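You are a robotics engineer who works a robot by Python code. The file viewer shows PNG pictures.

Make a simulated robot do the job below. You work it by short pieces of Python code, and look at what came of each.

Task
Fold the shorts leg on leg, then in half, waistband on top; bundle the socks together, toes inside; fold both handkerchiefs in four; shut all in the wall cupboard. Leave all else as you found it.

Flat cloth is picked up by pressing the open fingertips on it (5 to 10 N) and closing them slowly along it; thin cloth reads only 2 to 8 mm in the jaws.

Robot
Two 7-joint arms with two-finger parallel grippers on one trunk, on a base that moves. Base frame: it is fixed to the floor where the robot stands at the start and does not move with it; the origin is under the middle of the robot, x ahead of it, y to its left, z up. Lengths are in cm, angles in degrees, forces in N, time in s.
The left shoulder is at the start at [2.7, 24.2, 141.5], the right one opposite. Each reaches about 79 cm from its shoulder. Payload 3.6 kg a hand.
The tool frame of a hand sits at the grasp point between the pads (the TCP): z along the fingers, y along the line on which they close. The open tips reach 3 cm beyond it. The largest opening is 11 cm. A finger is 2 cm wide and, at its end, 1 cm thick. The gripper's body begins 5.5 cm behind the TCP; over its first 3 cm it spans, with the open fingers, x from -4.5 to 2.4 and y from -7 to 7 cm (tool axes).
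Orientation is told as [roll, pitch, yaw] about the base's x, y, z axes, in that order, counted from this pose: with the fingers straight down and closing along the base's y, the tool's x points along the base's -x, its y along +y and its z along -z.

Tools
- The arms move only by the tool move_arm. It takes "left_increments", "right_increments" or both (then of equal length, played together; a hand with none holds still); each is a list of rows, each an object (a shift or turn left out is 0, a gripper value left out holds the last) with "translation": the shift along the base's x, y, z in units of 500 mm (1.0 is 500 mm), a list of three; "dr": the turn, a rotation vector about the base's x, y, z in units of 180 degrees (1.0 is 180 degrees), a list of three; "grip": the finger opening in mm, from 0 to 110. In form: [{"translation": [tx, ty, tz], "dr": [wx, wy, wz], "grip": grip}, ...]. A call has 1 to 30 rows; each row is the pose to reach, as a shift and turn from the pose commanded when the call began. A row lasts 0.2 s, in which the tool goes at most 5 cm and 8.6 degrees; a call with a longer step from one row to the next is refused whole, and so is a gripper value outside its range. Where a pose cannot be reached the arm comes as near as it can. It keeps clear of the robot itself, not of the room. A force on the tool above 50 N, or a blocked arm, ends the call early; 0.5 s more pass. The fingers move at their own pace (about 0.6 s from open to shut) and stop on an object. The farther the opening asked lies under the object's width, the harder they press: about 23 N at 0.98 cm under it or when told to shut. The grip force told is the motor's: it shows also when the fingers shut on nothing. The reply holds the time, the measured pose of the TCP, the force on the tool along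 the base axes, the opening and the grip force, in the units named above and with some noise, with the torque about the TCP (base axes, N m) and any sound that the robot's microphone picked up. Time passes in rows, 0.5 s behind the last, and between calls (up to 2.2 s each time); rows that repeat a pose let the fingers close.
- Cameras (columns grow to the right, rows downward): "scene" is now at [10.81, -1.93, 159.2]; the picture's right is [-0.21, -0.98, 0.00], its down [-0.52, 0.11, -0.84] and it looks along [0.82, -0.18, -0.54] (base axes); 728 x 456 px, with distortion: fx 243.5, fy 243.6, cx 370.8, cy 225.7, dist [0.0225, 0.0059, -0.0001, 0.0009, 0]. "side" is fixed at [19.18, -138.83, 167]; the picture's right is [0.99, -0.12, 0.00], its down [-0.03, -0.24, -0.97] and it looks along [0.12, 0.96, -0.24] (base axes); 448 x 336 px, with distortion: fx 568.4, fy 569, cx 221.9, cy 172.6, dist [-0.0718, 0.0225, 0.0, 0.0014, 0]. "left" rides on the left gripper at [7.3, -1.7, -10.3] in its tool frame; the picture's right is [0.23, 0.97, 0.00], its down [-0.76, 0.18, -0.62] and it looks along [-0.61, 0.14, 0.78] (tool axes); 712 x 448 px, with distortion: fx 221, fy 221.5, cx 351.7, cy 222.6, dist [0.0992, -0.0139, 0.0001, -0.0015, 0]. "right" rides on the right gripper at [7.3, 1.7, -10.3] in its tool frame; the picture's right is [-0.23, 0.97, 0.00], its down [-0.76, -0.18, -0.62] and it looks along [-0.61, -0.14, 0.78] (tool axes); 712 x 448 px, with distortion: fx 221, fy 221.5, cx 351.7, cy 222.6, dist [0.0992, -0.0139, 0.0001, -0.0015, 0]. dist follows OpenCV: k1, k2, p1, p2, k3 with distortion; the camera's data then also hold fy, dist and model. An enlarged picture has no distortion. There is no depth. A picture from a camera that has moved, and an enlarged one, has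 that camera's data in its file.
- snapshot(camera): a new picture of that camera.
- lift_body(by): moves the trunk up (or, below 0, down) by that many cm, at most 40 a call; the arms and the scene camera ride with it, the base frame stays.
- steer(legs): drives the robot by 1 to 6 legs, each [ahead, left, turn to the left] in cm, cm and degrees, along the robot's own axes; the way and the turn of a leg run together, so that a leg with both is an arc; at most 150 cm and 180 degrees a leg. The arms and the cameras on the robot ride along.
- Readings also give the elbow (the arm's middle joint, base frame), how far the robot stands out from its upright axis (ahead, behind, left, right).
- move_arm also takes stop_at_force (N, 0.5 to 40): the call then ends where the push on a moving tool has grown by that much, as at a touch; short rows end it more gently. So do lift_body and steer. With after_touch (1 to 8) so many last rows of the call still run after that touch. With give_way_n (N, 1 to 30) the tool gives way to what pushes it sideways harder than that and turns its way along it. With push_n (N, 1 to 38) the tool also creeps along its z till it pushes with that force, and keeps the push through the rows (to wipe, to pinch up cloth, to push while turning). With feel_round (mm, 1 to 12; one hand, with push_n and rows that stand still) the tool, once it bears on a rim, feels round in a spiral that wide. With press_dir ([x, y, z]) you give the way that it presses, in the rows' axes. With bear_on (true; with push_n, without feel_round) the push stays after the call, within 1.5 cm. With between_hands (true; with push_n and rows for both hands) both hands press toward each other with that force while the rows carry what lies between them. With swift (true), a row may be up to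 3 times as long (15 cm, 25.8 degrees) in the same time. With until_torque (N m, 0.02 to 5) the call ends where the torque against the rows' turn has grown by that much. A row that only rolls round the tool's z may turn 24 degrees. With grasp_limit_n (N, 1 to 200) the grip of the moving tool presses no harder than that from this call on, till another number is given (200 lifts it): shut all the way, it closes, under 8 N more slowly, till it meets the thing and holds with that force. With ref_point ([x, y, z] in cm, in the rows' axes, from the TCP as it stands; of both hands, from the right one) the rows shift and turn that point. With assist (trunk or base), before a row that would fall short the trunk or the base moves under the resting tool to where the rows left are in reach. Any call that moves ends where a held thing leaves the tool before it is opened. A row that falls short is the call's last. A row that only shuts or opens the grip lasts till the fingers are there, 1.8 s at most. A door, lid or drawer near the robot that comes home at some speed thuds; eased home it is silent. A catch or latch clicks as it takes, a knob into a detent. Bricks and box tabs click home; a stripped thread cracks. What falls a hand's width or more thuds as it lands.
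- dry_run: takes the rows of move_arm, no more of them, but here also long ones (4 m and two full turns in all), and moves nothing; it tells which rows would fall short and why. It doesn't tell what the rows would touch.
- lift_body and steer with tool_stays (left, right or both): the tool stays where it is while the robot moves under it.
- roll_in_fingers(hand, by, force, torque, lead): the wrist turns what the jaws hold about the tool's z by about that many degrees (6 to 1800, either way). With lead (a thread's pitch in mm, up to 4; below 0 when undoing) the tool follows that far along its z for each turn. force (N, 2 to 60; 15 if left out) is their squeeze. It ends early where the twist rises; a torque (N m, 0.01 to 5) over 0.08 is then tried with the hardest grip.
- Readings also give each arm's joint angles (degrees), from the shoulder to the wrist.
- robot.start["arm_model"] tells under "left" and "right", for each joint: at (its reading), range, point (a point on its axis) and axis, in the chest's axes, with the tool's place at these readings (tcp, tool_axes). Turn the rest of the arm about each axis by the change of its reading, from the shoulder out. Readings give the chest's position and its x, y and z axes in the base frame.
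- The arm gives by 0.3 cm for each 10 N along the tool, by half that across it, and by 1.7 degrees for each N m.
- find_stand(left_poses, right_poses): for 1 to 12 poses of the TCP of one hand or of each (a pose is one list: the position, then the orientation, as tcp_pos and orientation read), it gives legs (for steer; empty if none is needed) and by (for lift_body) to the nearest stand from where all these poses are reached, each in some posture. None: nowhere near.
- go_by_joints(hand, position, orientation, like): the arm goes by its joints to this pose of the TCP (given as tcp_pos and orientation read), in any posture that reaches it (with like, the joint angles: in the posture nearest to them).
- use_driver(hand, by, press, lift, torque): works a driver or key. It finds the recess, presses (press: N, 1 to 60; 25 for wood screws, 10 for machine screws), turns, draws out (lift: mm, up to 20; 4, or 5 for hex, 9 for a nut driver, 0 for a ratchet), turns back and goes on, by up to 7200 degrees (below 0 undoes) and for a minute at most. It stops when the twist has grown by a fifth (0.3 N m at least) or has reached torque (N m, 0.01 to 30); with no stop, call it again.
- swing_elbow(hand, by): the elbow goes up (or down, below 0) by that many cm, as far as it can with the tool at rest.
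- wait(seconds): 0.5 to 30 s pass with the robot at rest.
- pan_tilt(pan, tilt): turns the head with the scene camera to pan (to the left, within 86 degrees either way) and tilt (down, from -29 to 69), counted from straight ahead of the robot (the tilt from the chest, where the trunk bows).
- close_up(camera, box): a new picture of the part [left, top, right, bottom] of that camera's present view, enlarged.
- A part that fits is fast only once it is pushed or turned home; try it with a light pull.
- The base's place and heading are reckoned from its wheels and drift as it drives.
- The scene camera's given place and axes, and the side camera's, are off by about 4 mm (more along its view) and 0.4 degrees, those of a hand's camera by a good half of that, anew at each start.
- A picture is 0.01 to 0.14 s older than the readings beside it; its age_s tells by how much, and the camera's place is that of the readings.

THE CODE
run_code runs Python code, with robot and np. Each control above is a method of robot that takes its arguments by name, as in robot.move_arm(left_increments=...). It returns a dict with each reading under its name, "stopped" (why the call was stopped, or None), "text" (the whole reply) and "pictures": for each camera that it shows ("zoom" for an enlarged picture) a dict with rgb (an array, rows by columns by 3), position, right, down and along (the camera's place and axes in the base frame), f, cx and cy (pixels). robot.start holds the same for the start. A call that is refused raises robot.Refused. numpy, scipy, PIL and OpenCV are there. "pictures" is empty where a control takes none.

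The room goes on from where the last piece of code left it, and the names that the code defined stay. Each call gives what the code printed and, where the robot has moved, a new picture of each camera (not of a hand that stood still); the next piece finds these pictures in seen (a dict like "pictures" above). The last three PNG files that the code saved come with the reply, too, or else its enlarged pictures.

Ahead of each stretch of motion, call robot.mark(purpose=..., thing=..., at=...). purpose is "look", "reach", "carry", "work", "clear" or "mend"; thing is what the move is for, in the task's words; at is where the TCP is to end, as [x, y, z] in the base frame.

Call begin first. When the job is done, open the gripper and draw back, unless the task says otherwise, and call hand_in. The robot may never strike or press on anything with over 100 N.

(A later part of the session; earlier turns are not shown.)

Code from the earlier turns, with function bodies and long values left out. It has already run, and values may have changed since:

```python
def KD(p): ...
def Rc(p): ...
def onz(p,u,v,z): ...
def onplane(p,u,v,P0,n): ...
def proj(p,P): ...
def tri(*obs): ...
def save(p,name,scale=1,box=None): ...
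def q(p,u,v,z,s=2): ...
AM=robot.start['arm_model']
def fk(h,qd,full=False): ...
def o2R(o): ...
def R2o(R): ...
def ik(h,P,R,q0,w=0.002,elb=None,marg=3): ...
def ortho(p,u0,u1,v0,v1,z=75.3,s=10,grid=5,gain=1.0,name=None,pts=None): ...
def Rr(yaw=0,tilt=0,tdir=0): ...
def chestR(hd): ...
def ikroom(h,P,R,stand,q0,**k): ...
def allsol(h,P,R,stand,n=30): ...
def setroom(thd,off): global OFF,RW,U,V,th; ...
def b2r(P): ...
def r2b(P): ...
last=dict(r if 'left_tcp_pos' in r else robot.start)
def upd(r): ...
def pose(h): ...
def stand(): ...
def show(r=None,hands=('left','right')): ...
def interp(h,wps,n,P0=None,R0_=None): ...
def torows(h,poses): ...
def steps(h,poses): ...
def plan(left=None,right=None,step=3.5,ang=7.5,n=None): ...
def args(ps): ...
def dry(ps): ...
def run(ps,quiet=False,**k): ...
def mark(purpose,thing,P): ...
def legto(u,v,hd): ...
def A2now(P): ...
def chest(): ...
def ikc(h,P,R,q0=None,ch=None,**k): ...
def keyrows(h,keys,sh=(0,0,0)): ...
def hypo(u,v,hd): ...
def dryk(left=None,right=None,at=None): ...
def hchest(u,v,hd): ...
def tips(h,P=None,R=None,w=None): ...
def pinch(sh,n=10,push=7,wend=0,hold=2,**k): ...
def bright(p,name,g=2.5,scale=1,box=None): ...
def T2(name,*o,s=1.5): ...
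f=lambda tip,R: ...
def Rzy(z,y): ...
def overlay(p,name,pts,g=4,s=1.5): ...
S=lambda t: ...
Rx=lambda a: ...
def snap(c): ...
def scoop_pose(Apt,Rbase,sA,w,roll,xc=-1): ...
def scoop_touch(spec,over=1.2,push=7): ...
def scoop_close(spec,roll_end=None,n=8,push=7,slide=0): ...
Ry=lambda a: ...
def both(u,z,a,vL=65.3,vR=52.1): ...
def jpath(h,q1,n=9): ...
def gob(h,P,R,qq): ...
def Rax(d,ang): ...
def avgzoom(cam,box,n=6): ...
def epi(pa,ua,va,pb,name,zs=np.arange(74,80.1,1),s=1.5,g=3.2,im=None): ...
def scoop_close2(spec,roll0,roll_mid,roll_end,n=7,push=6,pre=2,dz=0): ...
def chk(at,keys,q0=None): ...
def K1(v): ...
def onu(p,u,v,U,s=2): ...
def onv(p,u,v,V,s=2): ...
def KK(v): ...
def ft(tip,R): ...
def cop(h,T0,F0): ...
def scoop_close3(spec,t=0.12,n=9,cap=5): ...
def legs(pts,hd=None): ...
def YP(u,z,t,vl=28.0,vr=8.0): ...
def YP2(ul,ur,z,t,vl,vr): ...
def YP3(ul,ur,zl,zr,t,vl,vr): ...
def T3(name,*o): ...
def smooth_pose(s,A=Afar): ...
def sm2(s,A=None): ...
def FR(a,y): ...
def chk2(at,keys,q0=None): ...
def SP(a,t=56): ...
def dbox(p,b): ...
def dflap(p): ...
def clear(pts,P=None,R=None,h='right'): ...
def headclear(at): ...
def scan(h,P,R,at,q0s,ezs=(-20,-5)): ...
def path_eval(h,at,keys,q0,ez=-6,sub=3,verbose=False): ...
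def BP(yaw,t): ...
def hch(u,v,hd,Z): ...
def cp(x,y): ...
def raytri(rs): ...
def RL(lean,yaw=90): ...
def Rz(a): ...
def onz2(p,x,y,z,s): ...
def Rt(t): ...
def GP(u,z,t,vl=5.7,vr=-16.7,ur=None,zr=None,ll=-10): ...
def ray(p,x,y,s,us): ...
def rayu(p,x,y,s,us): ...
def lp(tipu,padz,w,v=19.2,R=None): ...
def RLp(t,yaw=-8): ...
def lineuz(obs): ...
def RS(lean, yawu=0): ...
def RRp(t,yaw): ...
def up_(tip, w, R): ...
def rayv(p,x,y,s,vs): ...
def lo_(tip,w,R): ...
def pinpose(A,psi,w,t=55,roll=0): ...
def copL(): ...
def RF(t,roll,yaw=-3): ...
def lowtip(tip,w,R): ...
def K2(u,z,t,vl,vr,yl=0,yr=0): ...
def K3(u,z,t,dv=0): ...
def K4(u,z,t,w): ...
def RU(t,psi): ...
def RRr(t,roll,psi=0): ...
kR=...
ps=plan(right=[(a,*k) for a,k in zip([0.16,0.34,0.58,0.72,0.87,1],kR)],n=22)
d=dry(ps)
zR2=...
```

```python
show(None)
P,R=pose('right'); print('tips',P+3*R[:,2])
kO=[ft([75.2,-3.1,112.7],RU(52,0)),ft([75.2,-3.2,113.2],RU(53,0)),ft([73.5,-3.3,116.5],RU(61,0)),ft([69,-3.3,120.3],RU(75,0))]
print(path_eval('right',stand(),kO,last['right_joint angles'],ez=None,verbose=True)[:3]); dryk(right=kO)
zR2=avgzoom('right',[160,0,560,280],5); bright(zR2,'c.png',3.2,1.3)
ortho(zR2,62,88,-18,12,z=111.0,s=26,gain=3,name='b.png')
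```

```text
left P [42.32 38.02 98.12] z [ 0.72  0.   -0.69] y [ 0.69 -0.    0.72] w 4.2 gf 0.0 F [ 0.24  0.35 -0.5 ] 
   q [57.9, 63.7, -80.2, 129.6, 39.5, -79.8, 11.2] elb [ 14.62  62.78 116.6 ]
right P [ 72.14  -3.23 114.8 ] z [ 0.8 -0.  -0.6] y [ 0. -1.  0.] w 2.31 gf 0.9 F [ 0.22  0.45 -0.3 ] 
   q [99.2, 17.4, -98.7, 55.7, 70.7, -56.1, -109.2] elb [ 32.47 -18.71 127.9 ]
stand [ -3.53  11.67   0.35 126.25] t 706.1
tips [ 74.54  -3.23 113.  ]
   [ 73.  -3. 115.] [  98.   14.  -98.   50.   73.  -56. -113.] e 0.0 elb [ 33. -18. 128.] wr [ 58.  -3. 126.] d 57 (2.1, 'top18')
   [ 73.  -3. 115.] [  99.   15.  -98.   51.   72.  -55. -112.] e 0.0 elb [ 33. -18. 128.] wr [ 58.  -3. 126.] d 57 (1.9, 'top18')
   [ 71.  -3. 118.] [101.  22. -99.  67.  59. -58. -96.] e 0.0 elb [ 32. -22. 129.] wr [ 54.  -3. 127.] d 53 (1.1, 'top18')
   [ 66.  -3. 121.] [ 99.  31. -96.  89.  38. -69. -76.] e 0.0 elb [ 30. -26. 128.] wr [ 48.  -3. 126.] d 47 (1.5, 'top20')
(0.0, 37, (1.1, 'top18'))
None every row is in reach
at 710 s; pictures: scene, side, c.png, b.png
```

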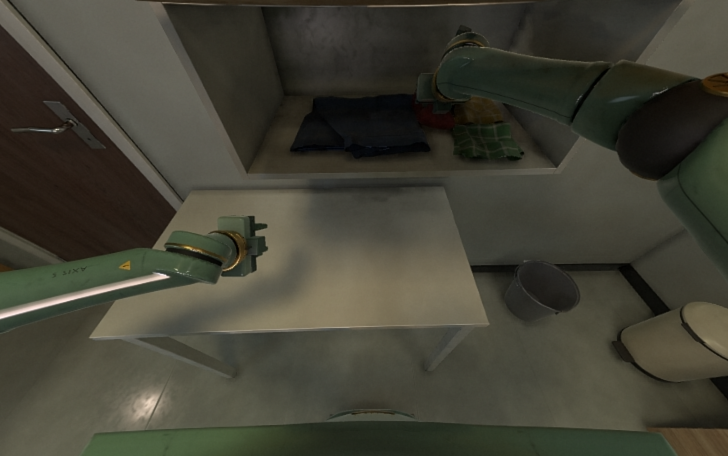

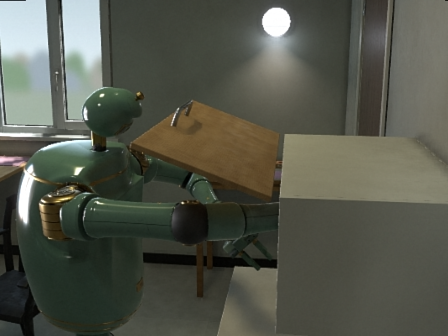

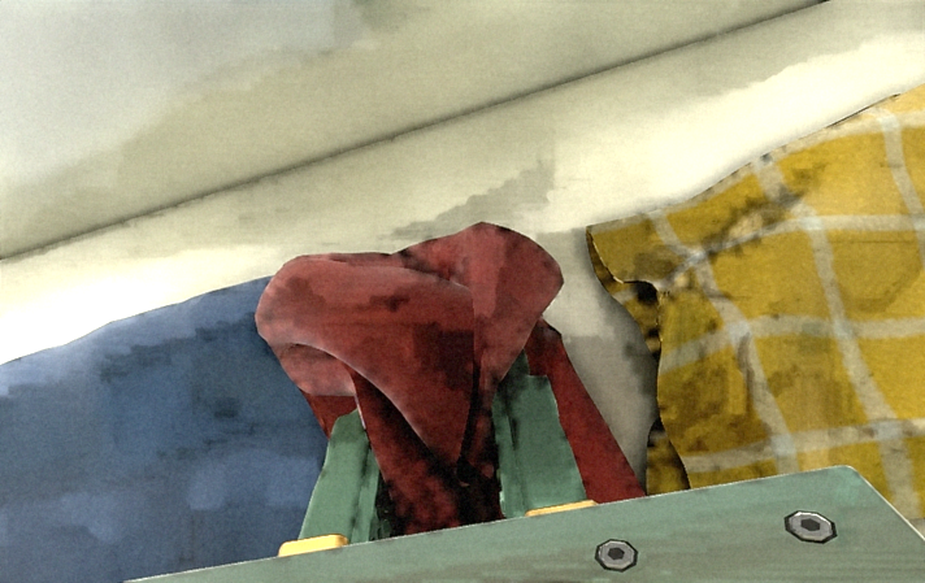

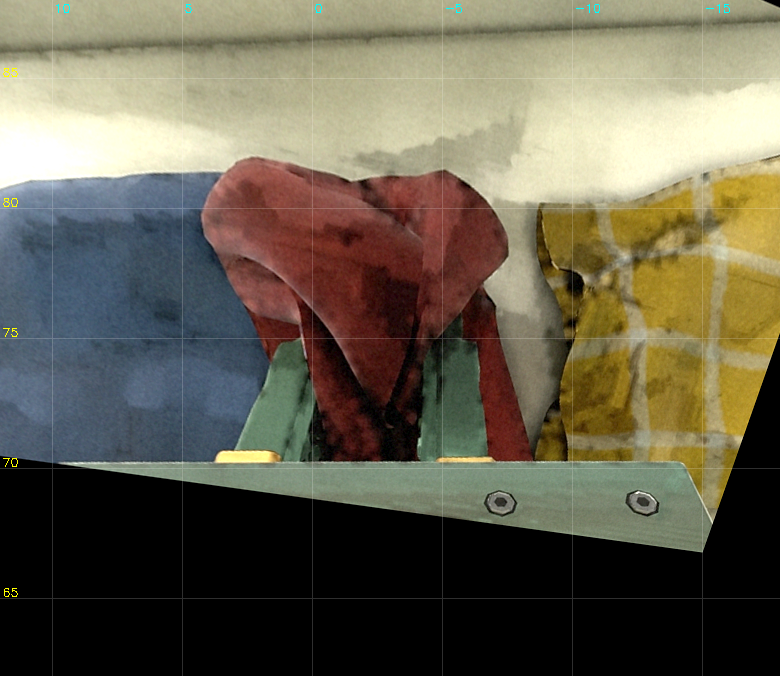

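```python
mark('clear','socks',ft([64,-3.3,121],RU(78,0))[0])
k0=ft([75.8,-3.2,112.8],RU(52,0))
rows=interp('right',[(1,*k0)],2)
rows+=[(*ft([75.8,-3.3,112.8+0.15*i],RU(52+0.4*i,0)),g) for i,g in enumerate((40,58,74,86))]
P1,R1,_=rows[-1]
rows+=interp('right',[(0.3,*ft([74.3,-3.4,116.2],RU(61,0)),98),(0.62,*ft([70.5,-3.4,120],RU(75,0)),100),(1,*ft([63,-3.4,121],RU(78,0)),100)],10,P1,R1)
print(steps('right',rows)); d=dry({'right':rows})
if 'every row' in d['text']:
    r=run({'right':rows})
    zR2=avgzoom('right',[160,0,560,260],5); bright(zR2,'c.png',3.2,1.4)
    zC=avgzoom('scene',[350,50,530,175],4); bright(zC,'a.png',2.8,1.4)
```

```text
(np.float64(2.033716791193985), np.float64(5.110000000000019))
DRY 16 every row is in reach
  > right joints allow a turn about the tool's z of: [310.0, -140.0]
right P [ 60.1   -3.4  121.61] z [ 0.98  0.01 -0.22] y [ 0.01 -1.   -0.  ] w 9.83 gf 0.0 F [-0.08  0.39  0.  ] 
   q [101.7, 38.0, -99.0, 106.5, 37.2, -79.5, -65.7] elb [ 28.25 -29.07 128.7 ]
stand [ -3.53  11.67   0.35 126.25] t 714.2
at 714 s; pictures: scene, right, side, c.png, a.png
```

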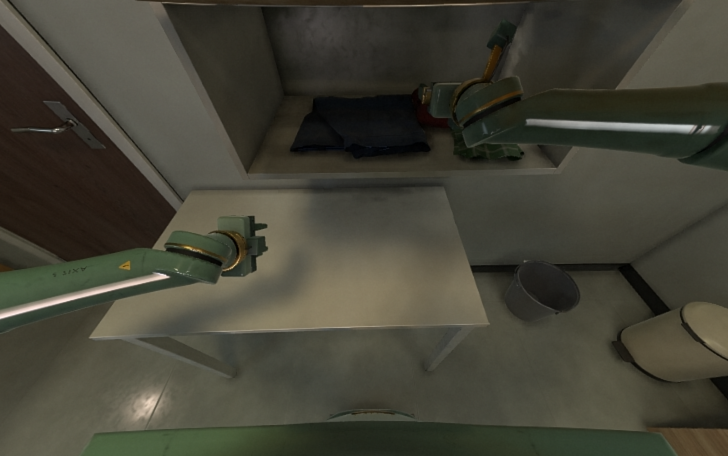

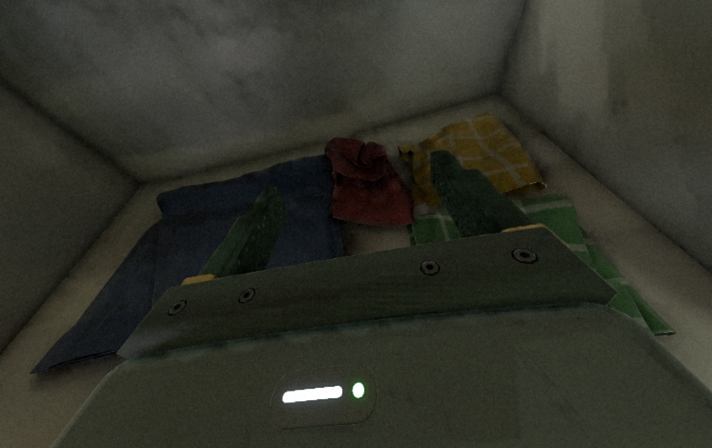

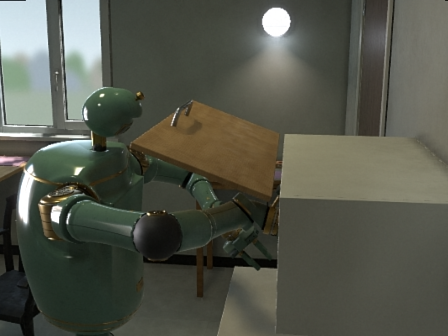

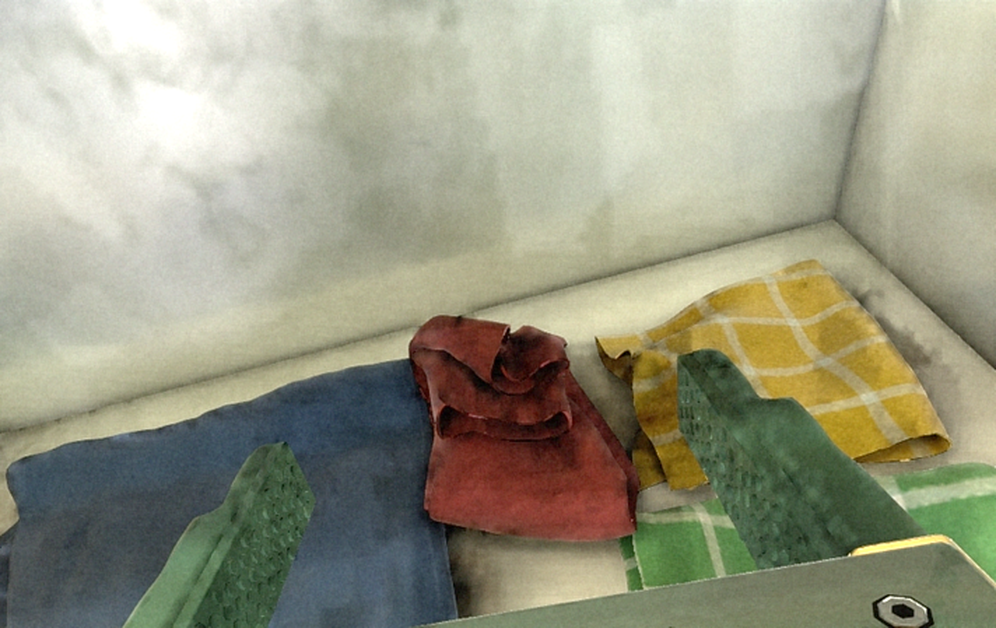

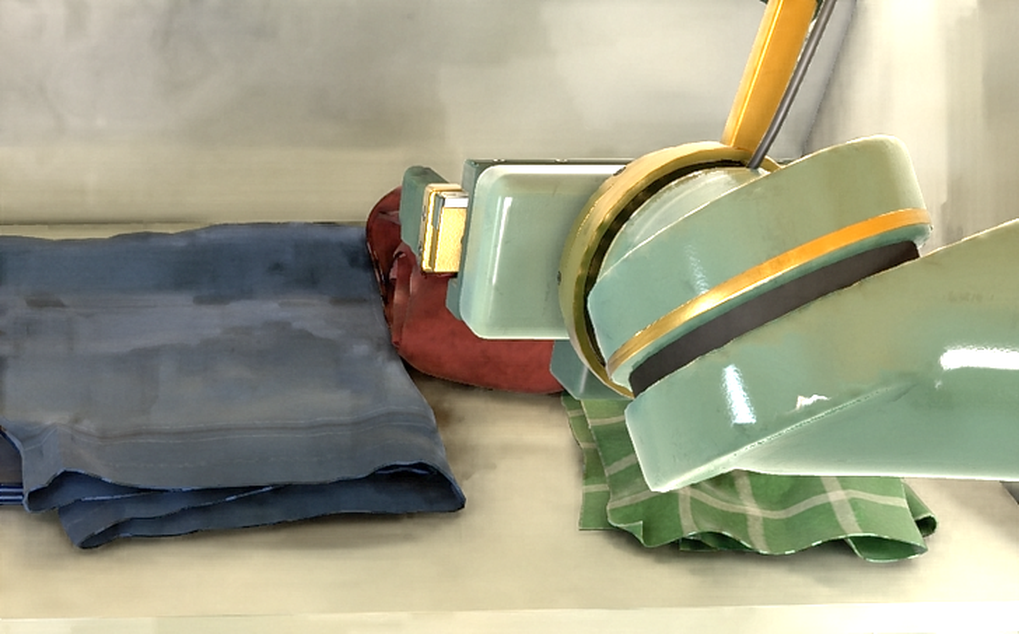

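```python
zK3=avgzoom('right',[305,120,435,240],8); bright(zK3,'c.png',3.4,1.4)
zH=avgzoom('side',[120,85,300,215],6); bright(zH,'a.png',1.8,2.2)
zH2=avgzoom('side',[155,92,215,137],8); bright(zH2,'b.png',2.0,2.0)
print(b2r(zH['position']))
```

```text
[  43.53 -132.79  167.  ]
at 714 s; pictures: c.png, a.png, b.png
```

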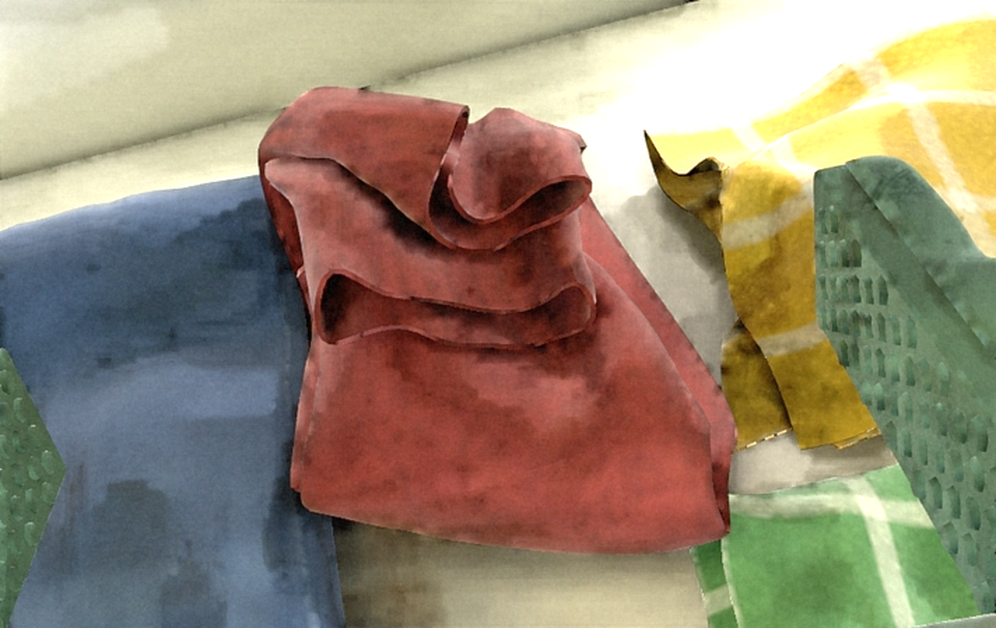

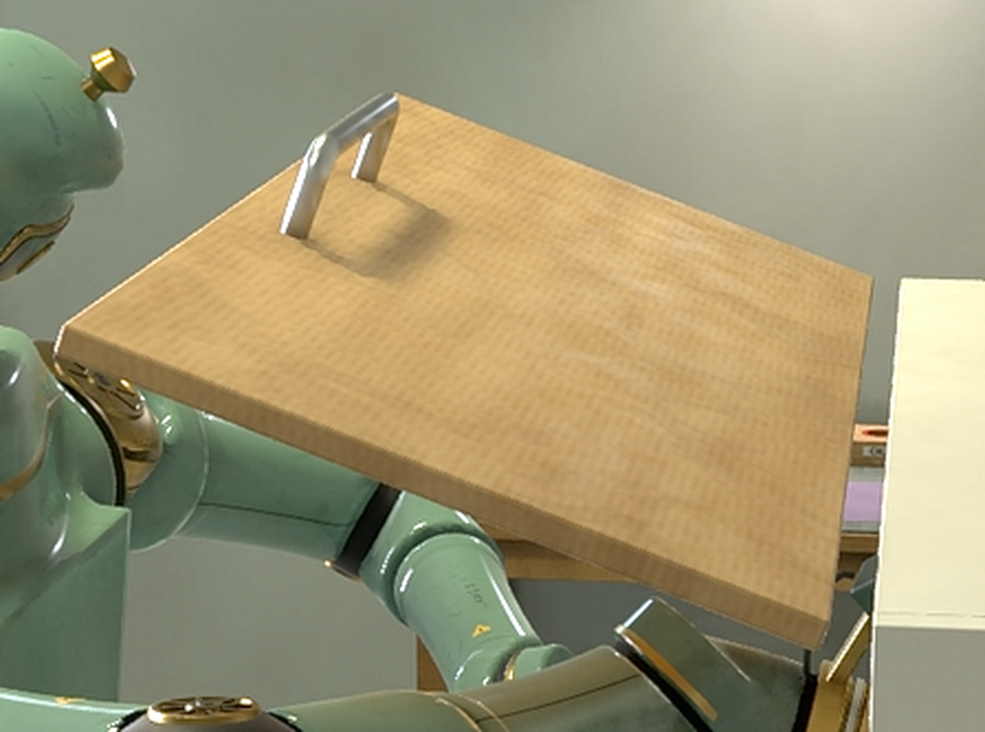

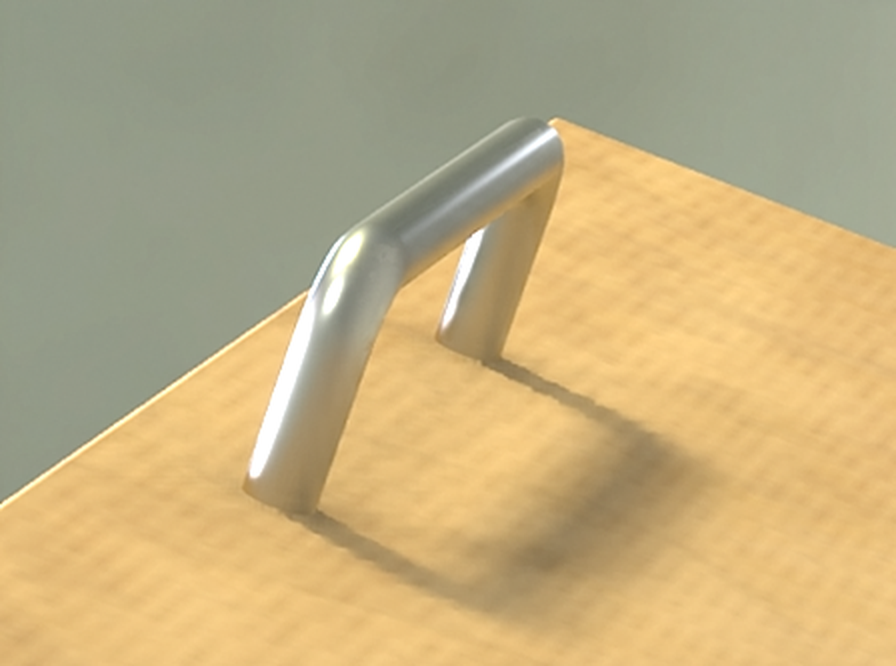

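```python
def onv(p,x,y,s,v):
    o,d=ray(p,(x+.5)/s-.5,(y+.5)/s-.5); c=b2r(o); d=b2r(o+d)-c
    return c+d*(v-c[1])/d[1]
for vr in (-29.1,-27.5):
    print('right plane',vr)
    for n_,xy in [('cab top front R',(878,627)),('free outer',(65,323)),('free inner',(54,354)),('hinge outer',(829,620)),('hinge inner',(818,648))]: print(' ',n_,onv(zH,*xy,2.2,vr))
    for n_,xy in [('cab top front L',(901,279)),('free outer L',(397,93)),('hinge outer L',(874,277))]: print(' ',n_,onv(zH,*xy,2.2,vr+65.6))
    vc=vr+32.8
    for half in (7.7,):
        print('  foot near',onv(zH2,283,500,2.0,vc-half),'foot far',onv(zH2,470,345,2.0,vc+half))
        print('  bar near',onv(zH2,362,268,2.0,vc-half),'bar far',onv(zH2,530,150,2.0,vc+half))
    print('  dia',np.linalg.norm(onv(zH2,270,410,2.0,vc-7.7)-onv(zH2,344,432,2.0,vc-7.7)))
zF=avgzoom('side',[250,120,330,336],4); bright(zF,'a.png',1.8,1.8)
print(last.keys())
print([l for l in robot.wait.__doc__.split('\n')[:2]] if robot.wait.__doc__ else '')
print(last['text'][-900:])
```

```text
right plane -29.1
  cab top front R [ 47.52 -29.1  136.31]
  free outer [ 19.35 -29.1  146.66]
  free inner [ 18.92 -29.1  145.57]
  hinge outer [ 45.82 -29.1  136.53]
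  hinge inner [ 45.46 -29.1  135.51]
  cab top front L [ 50.8   36.5  136.88]
  free outer L [ 23.02  36.5  146.88]
  hinge outer L [ 49.32  36.5  136.97]
  foot near [ 23.54  -4.   145.67] foot far [ 24.49  11.4  145.88]
  bar near [ 24.85  -4.   149.33] bar far [ 25.59  11.4  149.29]
  dia 1.2066643874442171
right plane -27.5
  cab top front R [ 47.58 -27.5  135.84]
  free outer [ 18.98 -27.5  146.35]
  free inner [ 18.54 -27.5  145.24]
  hinge outer [ 45.85 -27.5  136.06]
  hinge inner [ 45.49 -27.5  135.02]
  cab top front L [ 50.87  38.1  136.59]
  free outer L [ 22.83  38.1  146.69]
  hinge outer L [ 49.38  38.1  136.69]
  foot near [ 23.29  -2.4  145.4 ] foot far [ 24.28  13.   145.65]
  bar near [ 24.62  -2.4  149.11] bar far [ 25.39  13.   149.1 ]
  dia 1.221655353780889
dict_keys(['stopped', 'text', 'time_s', 'left_tcp_pos', 'left_orientation', 'left_ft_force', 'left_torque', 'left_width', 'left_grip_force', 'left_joint angles', 'left_elbow', 'right_tcp_pos', 'right_orientation', 'right_ft_force', 'right_torque', 'right_width', 'right_grip_force', 'right_joint angles', 'right_elbow', 'trunk travel left (down, up)', 'robot x, y, heading', 'stands out', 'chest position', 'chest axes', 'head pan, tilt', 'pictures', 'arm_model', "left joints allow a turn about the tool's z of", 'the right hand was carried 1.0 cm aside', "right joints allow a turn about the tool's z of", 'stopped in row 6 (left hand)', 'left_mean force', 'right_mean force', 'stopped in row 3 (left hand)', 'left hand out of reach, approached as far as the arm can', 'right hand out of reach, approached as far as the arm can', 'stopped in row 2 (left hand)', 'stopped in row 4 (left hand)', 'stopped in row 3 (right hand)', 'right_still pressing with', 'stopped in row 5 (left hand)'])

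os: [50.16, 29.15, 98.12]
left_orientation: [46.1, 0.3, -100.9]
left_ft_force: [0.2, 0.6, -0.8]
left_torque: [-0.05, -0.05, -0.06]
left_width: 4.2
left_grip_force: 0.1
left_joint angles: [57.9, 63.7, -80.2, 129.6, 39.5, -79.8, 11.2]
left_elbow: [27.6, 58.68, 116.6]
right_tcp_pos: [59.81, -14.87, 121.61]
right_orientation: [-0.6, 77.5, 168.9]
right_ft_force: [0.0, 0.4, 0.0]
right_torque: [-0.05, -0.06, 0.05]
right_width: 9.83
right_grip_force: 0.0
right_joint angles: [101.7, 38.0, -99.0, 106.5, 37.2, -79.5, -65.7]
right_elbow: [23.7, -34.09, 128.7]
right joints allow a turn about the tool's z of: [310.0, -140.0]
trunk travel left (down, up): [-37.6, 38.7]
robot x, y, heading: [0.16, 11.9, -10.5]
stands out: [67.0, 31.0, 57.0, 48.0]
chest position: [3.4, 11.41, 126.25]
chest axes: [[0.9796, -0.1802, -0.0886], [0.1809, 0.9835, -0.0001], [0.0871, -0.0159, 0.9961]]
head pan, tilt: [0.0, 50.0]
at 714 s; pictures: a.png
```

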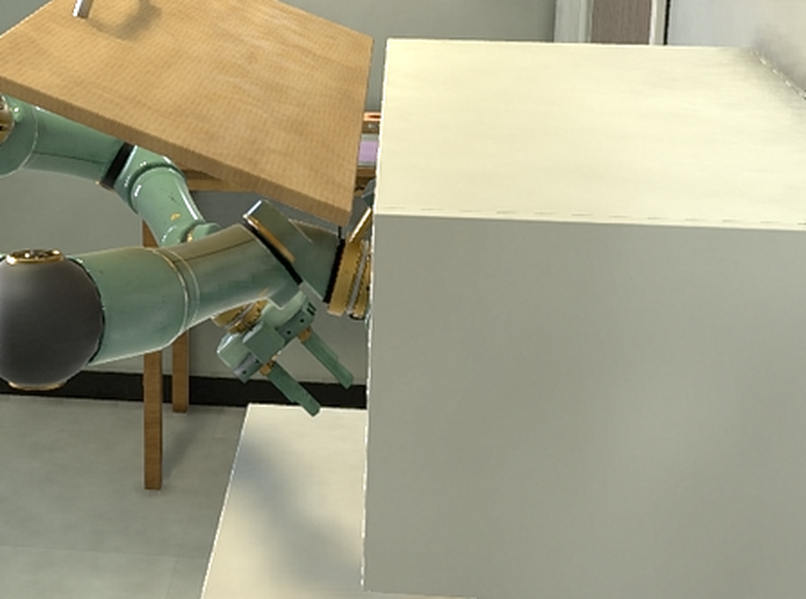

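```python
Hh=np.array([48.8,136.55])
def barpos(phi,H=None):
    H=Hh if H is None else H; a=np.radians(phi)
    er=np.array([-np.sin(a),-np.cos(a)]); en=np.array([-np.cos(a),np.sin(a)])
    return H+25.5*er+3.65*en
print(barpos(110.9),barpos(0))
def arc(t0,t1,v,n=8,yw=90,psi=1.8,bite=1.4):
    out=[]
    for s in np.linspace(0,1,n):
        b=barpos(110.9*(1-s)); R=Rz(psi)@BP(yw,t0+(t1-t0)*s)
        out.append((np.array([b[0],v,b[1]])-(3-bite)*R[:,2],R))
    return out
def ev(h,at,keys,q0,ez):
    c,C=hch(*at); qq=np.array(q0,float); rg=np.array(AM[h]['range']); mg=99; emax=0; Q=[]; ds=[]
    sg=-1 if h=='right' else 1
    for P,R in keys:
        qq,e=ik(h,C.T@(P-c),C.T@R,qq,elb=np.array([10,sg*42,ez])); qq,e=ik(h,C.T@(P-c),C.T@R,qq)
        pts=fk(h,qq,True)[2]@C.T+c; ds.append(np.linalg.norm(pts[5]-pts[1]))
        mg=min(mg,np.min(np.minimum(qq-rg[:,0],rg[:,1]-qq))); emax=max(emax,e); Q.append(qq)
    return round(float(emax),1),round(float(mg)),round(min(ds)),round(max(ds)),np.round(Q[0]),np.round(Q[len(Q)//2]),np.round(Q[-1])
for bu in (-13,-18,-24,-30):
    for bv in (18,30,42,52):
        for t0,t1 in ((45,95),):
            print(bu,bv,t0,t1,*ev('right',(bu,bv,0,126.2),arc(t0,t1,4),[90,40,-60,90,60,-110,20],0))
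```

```text
[ 26.28 149.06] [ 45.15 111.05]
-13 18 45 95 6.5 3 26 44 [ 143.   31.  -70.   99.  151. -141.   32.] [  90.   28.  -76.  141.   93. -161.   68.] [  77.   38. -102.  113.   -1.  -96.   45.]
-13 30 45 95 9.4 3 26 42 [ 140.   48.  -66.  102.  155. -147.   23.] [  51.   59.  -24.  141.   68. -101.   -7.] [ 73.  58. -97. 117. -16. -75.  43.]
-13 42 45 95 4.2 3 26 45 [ 136.   61.  -61.   96.  157. -154.    9.] [ 50. 117. -50. 141.  26. -27.   7.] [ 64.  73. -86. 110. -34. -53.  49.]
-13 52 45 95 0.0 3 29 49 [ 134.   67.  -57.   84.  155. -159.   -6.] [  6.  37.  52. 135.  92. -97. -63.] [ 19.  73. -30.  98. -61. -27.  57.]
-18 18 45 95 2.5 3 26 46 [ 138.   29.  -69.   92.  142. -139.   24.] [  85.   37.  -75.  141.   67. -134.   41.] [  79.   34. -100.  102.   -4.  -86.   43.]
-18 30 45 95 4.7 3 26 45 [ 134.   45.  -65.   95.  145. -143.   14.] [ 52.  60. -33. 141.  57. -97.  -3.] [  79.   52. -101.  105.  -16.  -70.   45.]
-18 42 45 95 0.7 3 26 47 [ 130.   56.  -57.   89.  145. -149.   -0.] [-14.  70.  34. 141.  58. -65. -27.] [-63. 132.  22.  99. -18. -76.  88.]
-18 52 45 95 0.0 11 32 51 [ 127.   60.  -51.   76.  142. -153.  -16.] [-12.  57.  46. 128.  79. -65. -60.] [ 23.  54. -14.  87. -42.  -5.   9.]
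-24 18 45 95 0.0 9 28 49 [ 132.   24.  -68.   81.  131. -135.   13.] [  94.   42.  -85.  135.   56. -112.   34.] [ 80.  29. -98.  87.  -8. -73.  42.]
-24 30 45 95 0.0 5 27 48 [ 129.   39.  -63.   84.  132. -138.    3.] [ 82.  68. -71. 139.  47. -86.  11.] [ 80.  45. -99.  90. -19. -60.  46.]
-24 42 45 95 0.0 12 30 50 [ 125.   49.  -55.   78.  131. -141.  -13.] [ 44.  89. -34. 131.  44. -52. -10.] [ 74.  57. -91.  84. -38. -41.  54.]
-24 52 45 95 0.0 21 36 54 [ 124.   52.  -48.   64.  125. -143.  -30.] [ 98.  98. -89. 118.  57. -31. -37.] [  81.   61. -101.   71.  -63.  -35.   84.]
-30 18 45 95 0.0 21 34 53 [ 129.   18.  -67.   67.  119. -128.   -1.] [ 94.  40. -85. 122.  49. -98.  24.] [ 80.  21. -97.  67. -14. -59.  42.]
-30 30 45 95 0.0 17 32 52 [ 126.   33.  -62.   70.  120. -130.  -11.] [ 87.  62. -77. 126.  44. -77.   6.] [ 80.  36. -97.  71. -25. -49.  48.]
-30 42 45 95 0.0 24 35 54 [ 124.   41.  -56.   63.  117. -131.  -27.] [ 62.  77. -49. 119.  48. -54. -19.] [ 78.  46. -92.  64. -48. -34.  63.]
-30 52 45 95 0.0 34 40 58 [ 126.   42.  -50.   46.  109. -130.  -48.] [ 28.  79. -11. 107.  64. -41. -49.] [ 60.  42. -47.  46.  27.  14. -64.]
at 714 s; pictures: none, as the robot has not moved
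```

```python
for at in ((-27,18,0),(-29,16,0),(-26,24,0)):
    du,dv=at[0]-stand()[0],at[1]-stand()[1]
    P,R=pose('right'); k0=(P+[du,dv,0],R)
    ap=[k0,ft([29,2,120],RRr(62,-50)),ft([20,2.5,127],RRr(46,-15)),ft([15.5,3.2,142],RRr(46,0,1.8)),ft([18.5,3.8,155],RRr(48,0,1.8)),ft([22.5,4,152.8],RRr(48,0,1.8))]
    ks=ap+arc(48,98,4)
    e=path_eval('right',(*at,126.2),ap,last['right_joint angles'],ez=None,verbose=(at[0]==-27)); print(e[:3])
    print(path_eval('right',(*at,126.2),arc(48,98,4),e[3],ez=None,verbose=(at[0]==-27))[:2])
    dryk(right=ks,at=at)
```

```text
[ 37.   3. 122.] [102.  36. -99. 106.  37. -80. -66.] e 0.0 elb [  5. -23. 129.] wr [ 18.   3. 126.] d 41 (8.4, 'flap20')
   [ 26.   2. 121.] [ 102.   44.  -88.  125.   67. -101.  -24.] e 0.0 elb [  3. -26. 129.] wr [ 10.   2. 130.] d 33 (11.8, 'flap20')
   [ 18.   2. 129.] [ 124.   43.  -86.  127.  111. -111.   15.] e 0.0 elb [ -0. -26. 138.] wr [  4.   2. 142.] d 32 (7.1, 'flap26')
   [ 13.   3. 144.] [ 145.   38.  -84.  111.  137. -118.   22.] e 0.0 elb [ -5. -24. 146.] wr [ -0.   3. 157.] d 39 (11.3, 'flap26')
   [ 16.   4. 157.] [ 151.   25.  -81.   76.  141. -128.    7.] e 0.0 elb [ -6. -17. 151.] wr [  2.   3. 170.] d 51 (18.0, 'flap25')
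   [ 20.   4. 155.] [ 145.   24.  -80.   76.  133. -124.    4.] e 0.0 elb [ -3. -17. 149.] wr [  6.   3. 168.] d 51 (13.5, 'flap25')
(0.0, 16, (4.9, 'flap26'))
   [ 25.   4. 150.] [ 137.   25.  -80.   78.  123. -117.    0.] e 0.0 elb [ -0. -17. 146.] wr [ 11.   4. 163.] d 50 (6.8, 'flap25')
   [ 22.   4. 143.] [ 133.   35.  -81.  104.  112. -111.   13.] e 0.0 elb [ -0. -22. 143.] wr [  7.   3. 154.] d 41 (4.7, 'flap22')
   [ 22.   4. 136.] [ 125.   40.  -84.  122.   96. -107.   24.] e 0.0 elb [  0. -25. 139.] wr [  5.   3. 145.] d 34 (1.9, 'flap26')
   [ 23.   4. 129.] [ 115.   42.  -90.  131.   74. -106.   32.] e 0.0 elb [  2. -25. 134.] wr [  5.   3. 136.] d 30 (7.5, 'flap26')
   [ 26.   4. 122.] [ 104.   41.  -97.  129.   48. -102.   36.] e 0.0 elb [  3. -25. 129.] wr [  8.   3. 127.] d 31 (13.4, 'flap26')
   [ 31.   4. 117.] [  96.   38. -105.  118.   25.  -93.   40.] e 0.0 elb [  4. -24. 126.] wr [ 12.   3. 119.] d 36 (17.8, 'flap26')
   [ 37.   4. 113.] [  91.   32. -109.  100.    8.  -83.   46.] e 0.0 elb [  6. -21. 123.] wr [ 18.   3. 113.] d 43 (18.0, 'floor25')
   [ 44.   4. 111.] [  88.   23. -113.   76.   -7.  -73.   56.] e 0.0 elb [  8. -16. 121.] wr [ 25.   3. 108.] d 51 (11.1, 'floor21')
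(0.0, 13)
(-27, 18, 0) every row is in reach
(0.0, 21, (4.9, 'flap26'))
(0.0, 18)
(-29, 16, 0) every row is in reach
(0.0, 11, (4.9, 'flap26'))
(0.0, 8)
(-26, 24, 0) every row is in reach
at 714 s; pictures: scene, side
```

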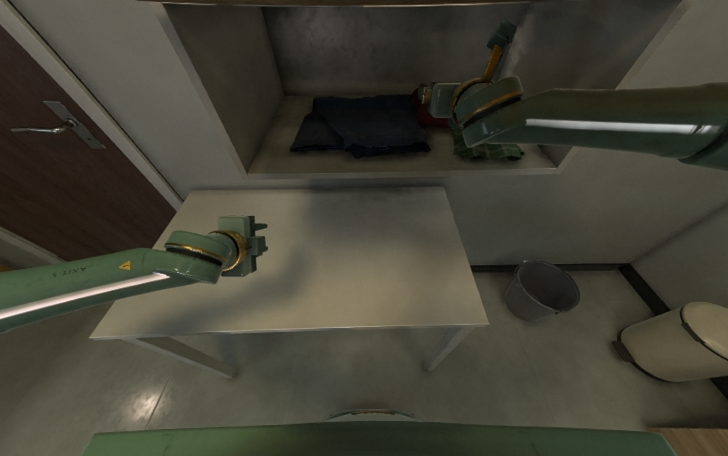

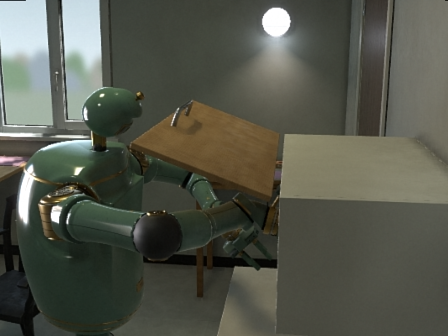

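```python
print(Hh, stand())
print(pose('right'), pose('left'))
a=robot.snapshot(camera='scene'); b=robot.snapshot(camera='side')
from PIL import Image
Image.fromarray(a['pictures']['scene']['rgb']).resize((1456,912),Image.LANCZOS).save('sc.png')
Image.fromarray(b['pictures']['side']['rgb']).resize((1344,1008),Image.LANCZOS).save('sd.png')
```

```text
[ 48.8  136.55] (np.float64(-3.5265429053780135), np.float64(11.666727991516417), np.float64(0.34999999999999964), 126.25)
(array([ 60.1 ,  -3.4 , 121.61]), array([[ 0.22,  0.01,  0.98],
       [-0.  , -1.  ,  0.01],
       [ 0.98, -0.  , -0.22]])) (array([42.33, 38.02, 98.12]), array([[ 0.  ,  0.69,  0.72],
       [ 1.  , -0.  ,  0.  ],
       [ 0.01,  0.72, -0.69]]))
at 714 s; pictures: sc.png, sd.png
```

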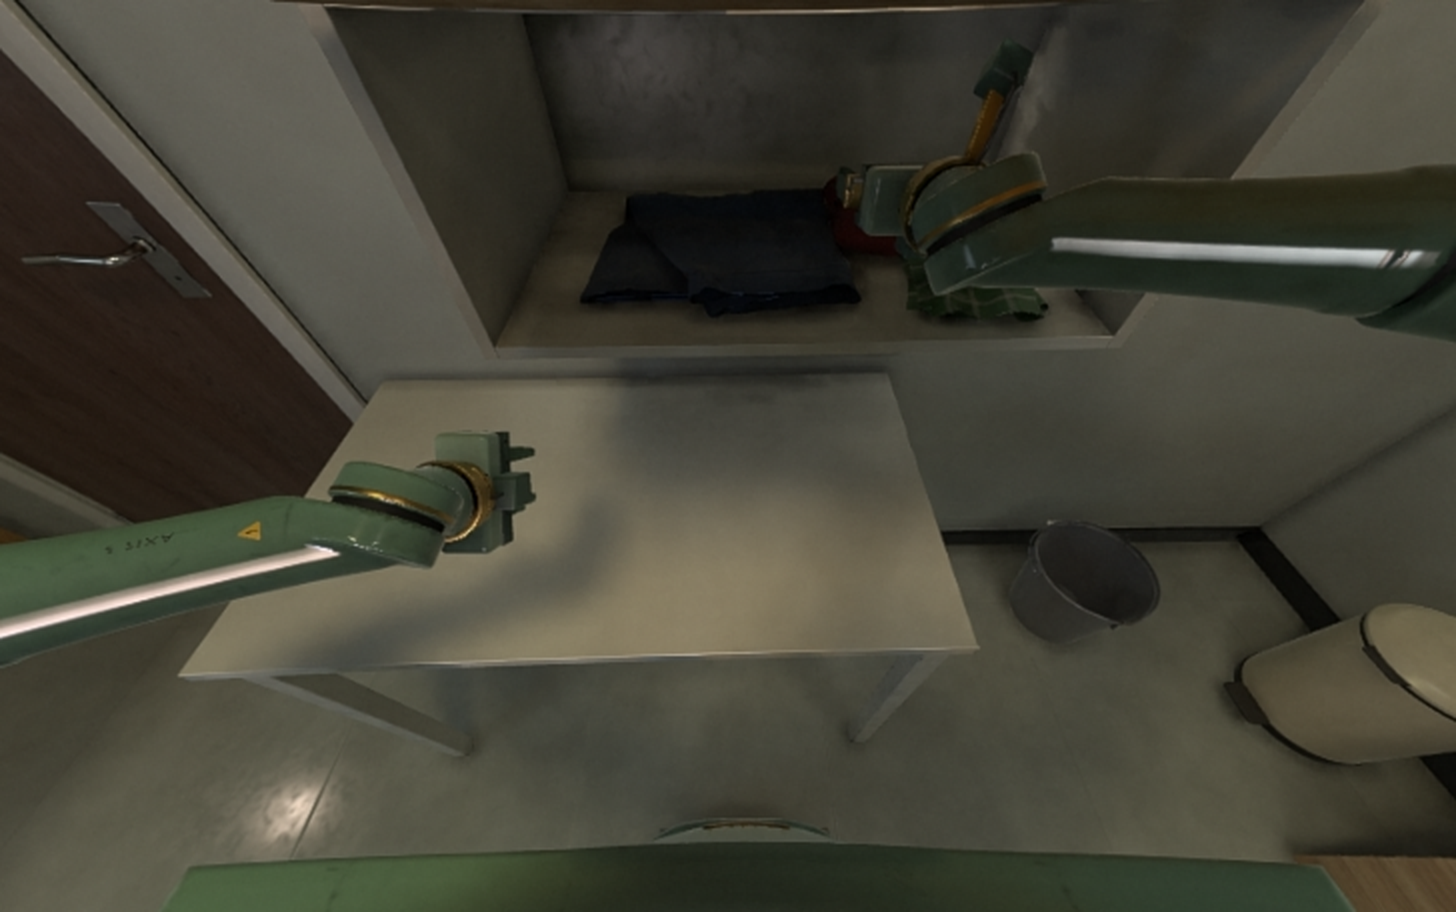

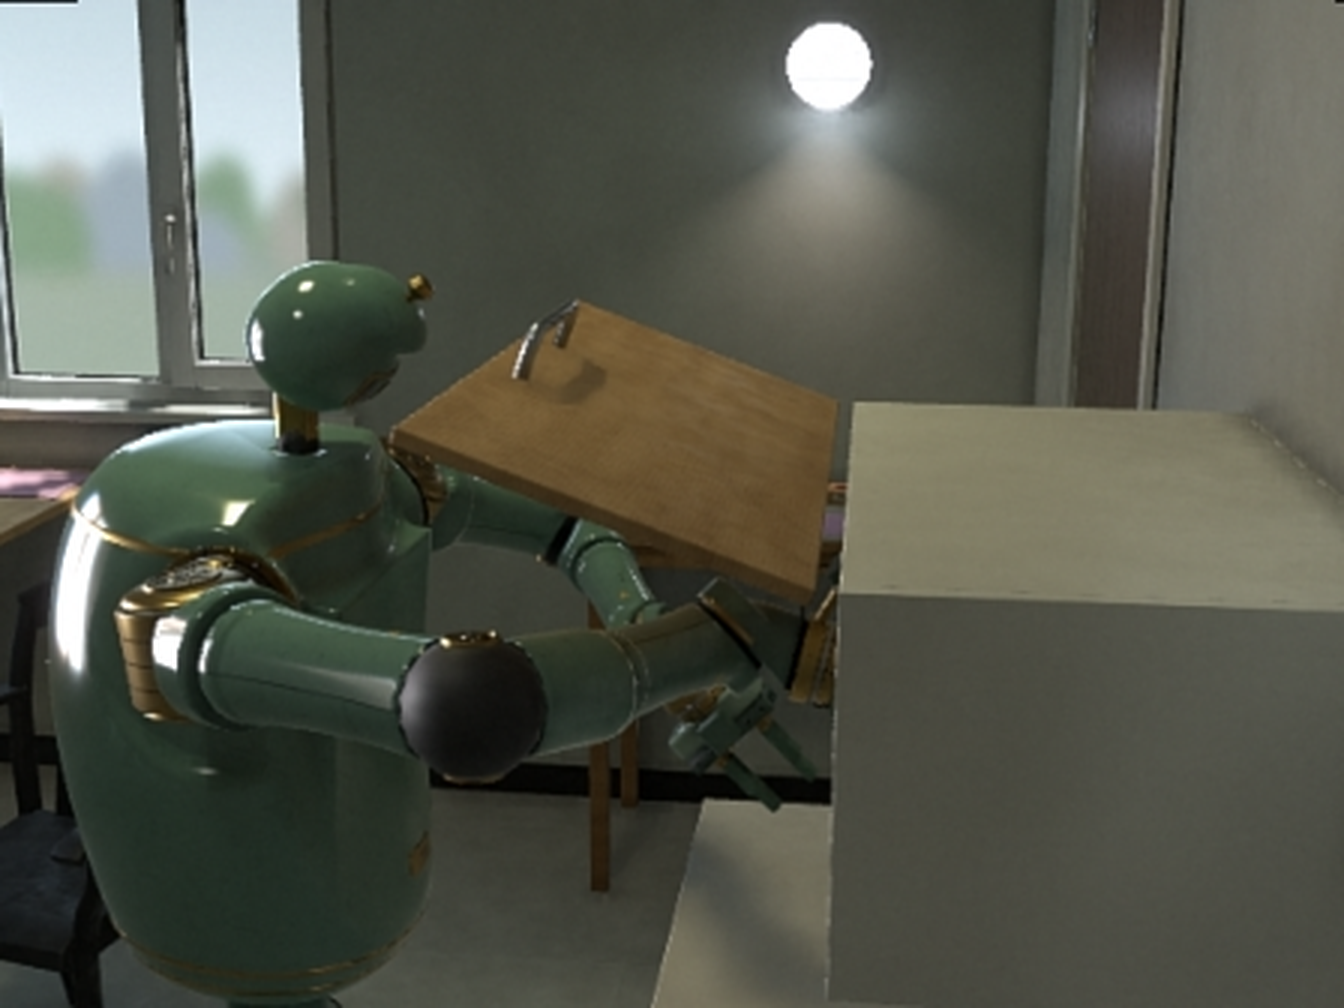

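```python
print(last['stands out'] if 'stands out' in last else [k for k in last])
leg=legto(-29,16,0); print(leg)
mark('clear','socks',[34.6,0.8,121.6])
r=upd(robot.steer(legs=[leg])); show(r)
```

```text
[67.0, 31.0, 57.0, 48.0]
[-25.46014265520121, 4.411062780755038, -0.34999999999999964]
left P [17.07 42.06 98.05] z [ 0.72 -0.   -0.69] y [ 0.69 -0.01  0.72] w 4.2 gf 0.1 F [ 0.26  0.76 -0.4 ] 
   q [57.9, 63.7, -80.2, 129.6, 39.5, -79.8, 11.2] elb [-10.53  67.03 116.6 ]
right P [ 34.63   0.51 121.52] z [ 0.98 -0.   -0.21] y [-0. -1. -0.] w 9.83 gf 0.0 F [ 0.34  0.37 -0.2 ] 
   q [101.5, 37.9, -99.0, 106.5, 36.4, -79.5, -65.4] elb [  2.29 -24.88 128.6 ]
stand [-28.92  15.93   0.05 126.23] t 716.2
at 716 s; pictures: scene, right, left, side
```

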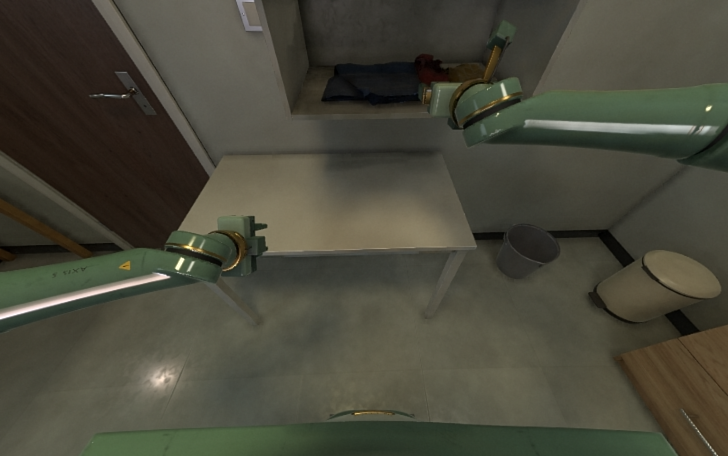

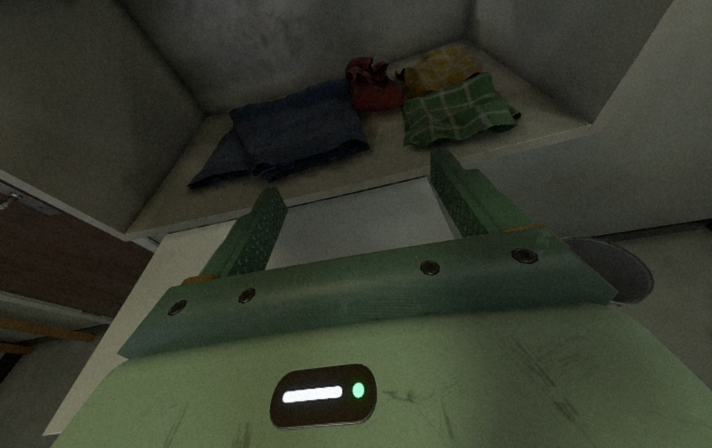

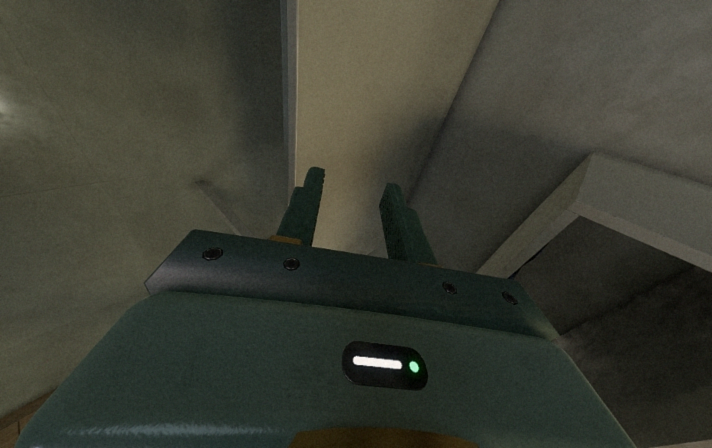

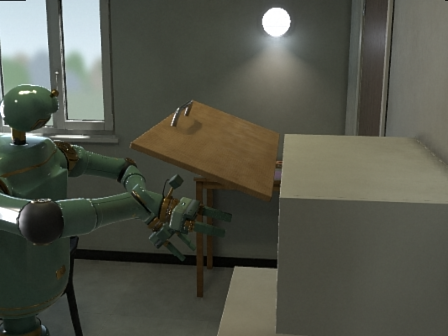

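```python
pr=avgzoom('right',[170,20,560,210],8); bright(pr,'shelf_r.png',2.5,2)
pr2=avgzoom('right',[330,30,540,160],8); bright(pr2,'shelf_r2.png',2.5,2)
psn=avgzoom('scene',[290,20,530,130],8); bright(psn,'shelf_s.png',2.5,2)
```

```text
at 716 s; pictures: shelf_r.png, shelf_r2.png, shelf_s.png
```

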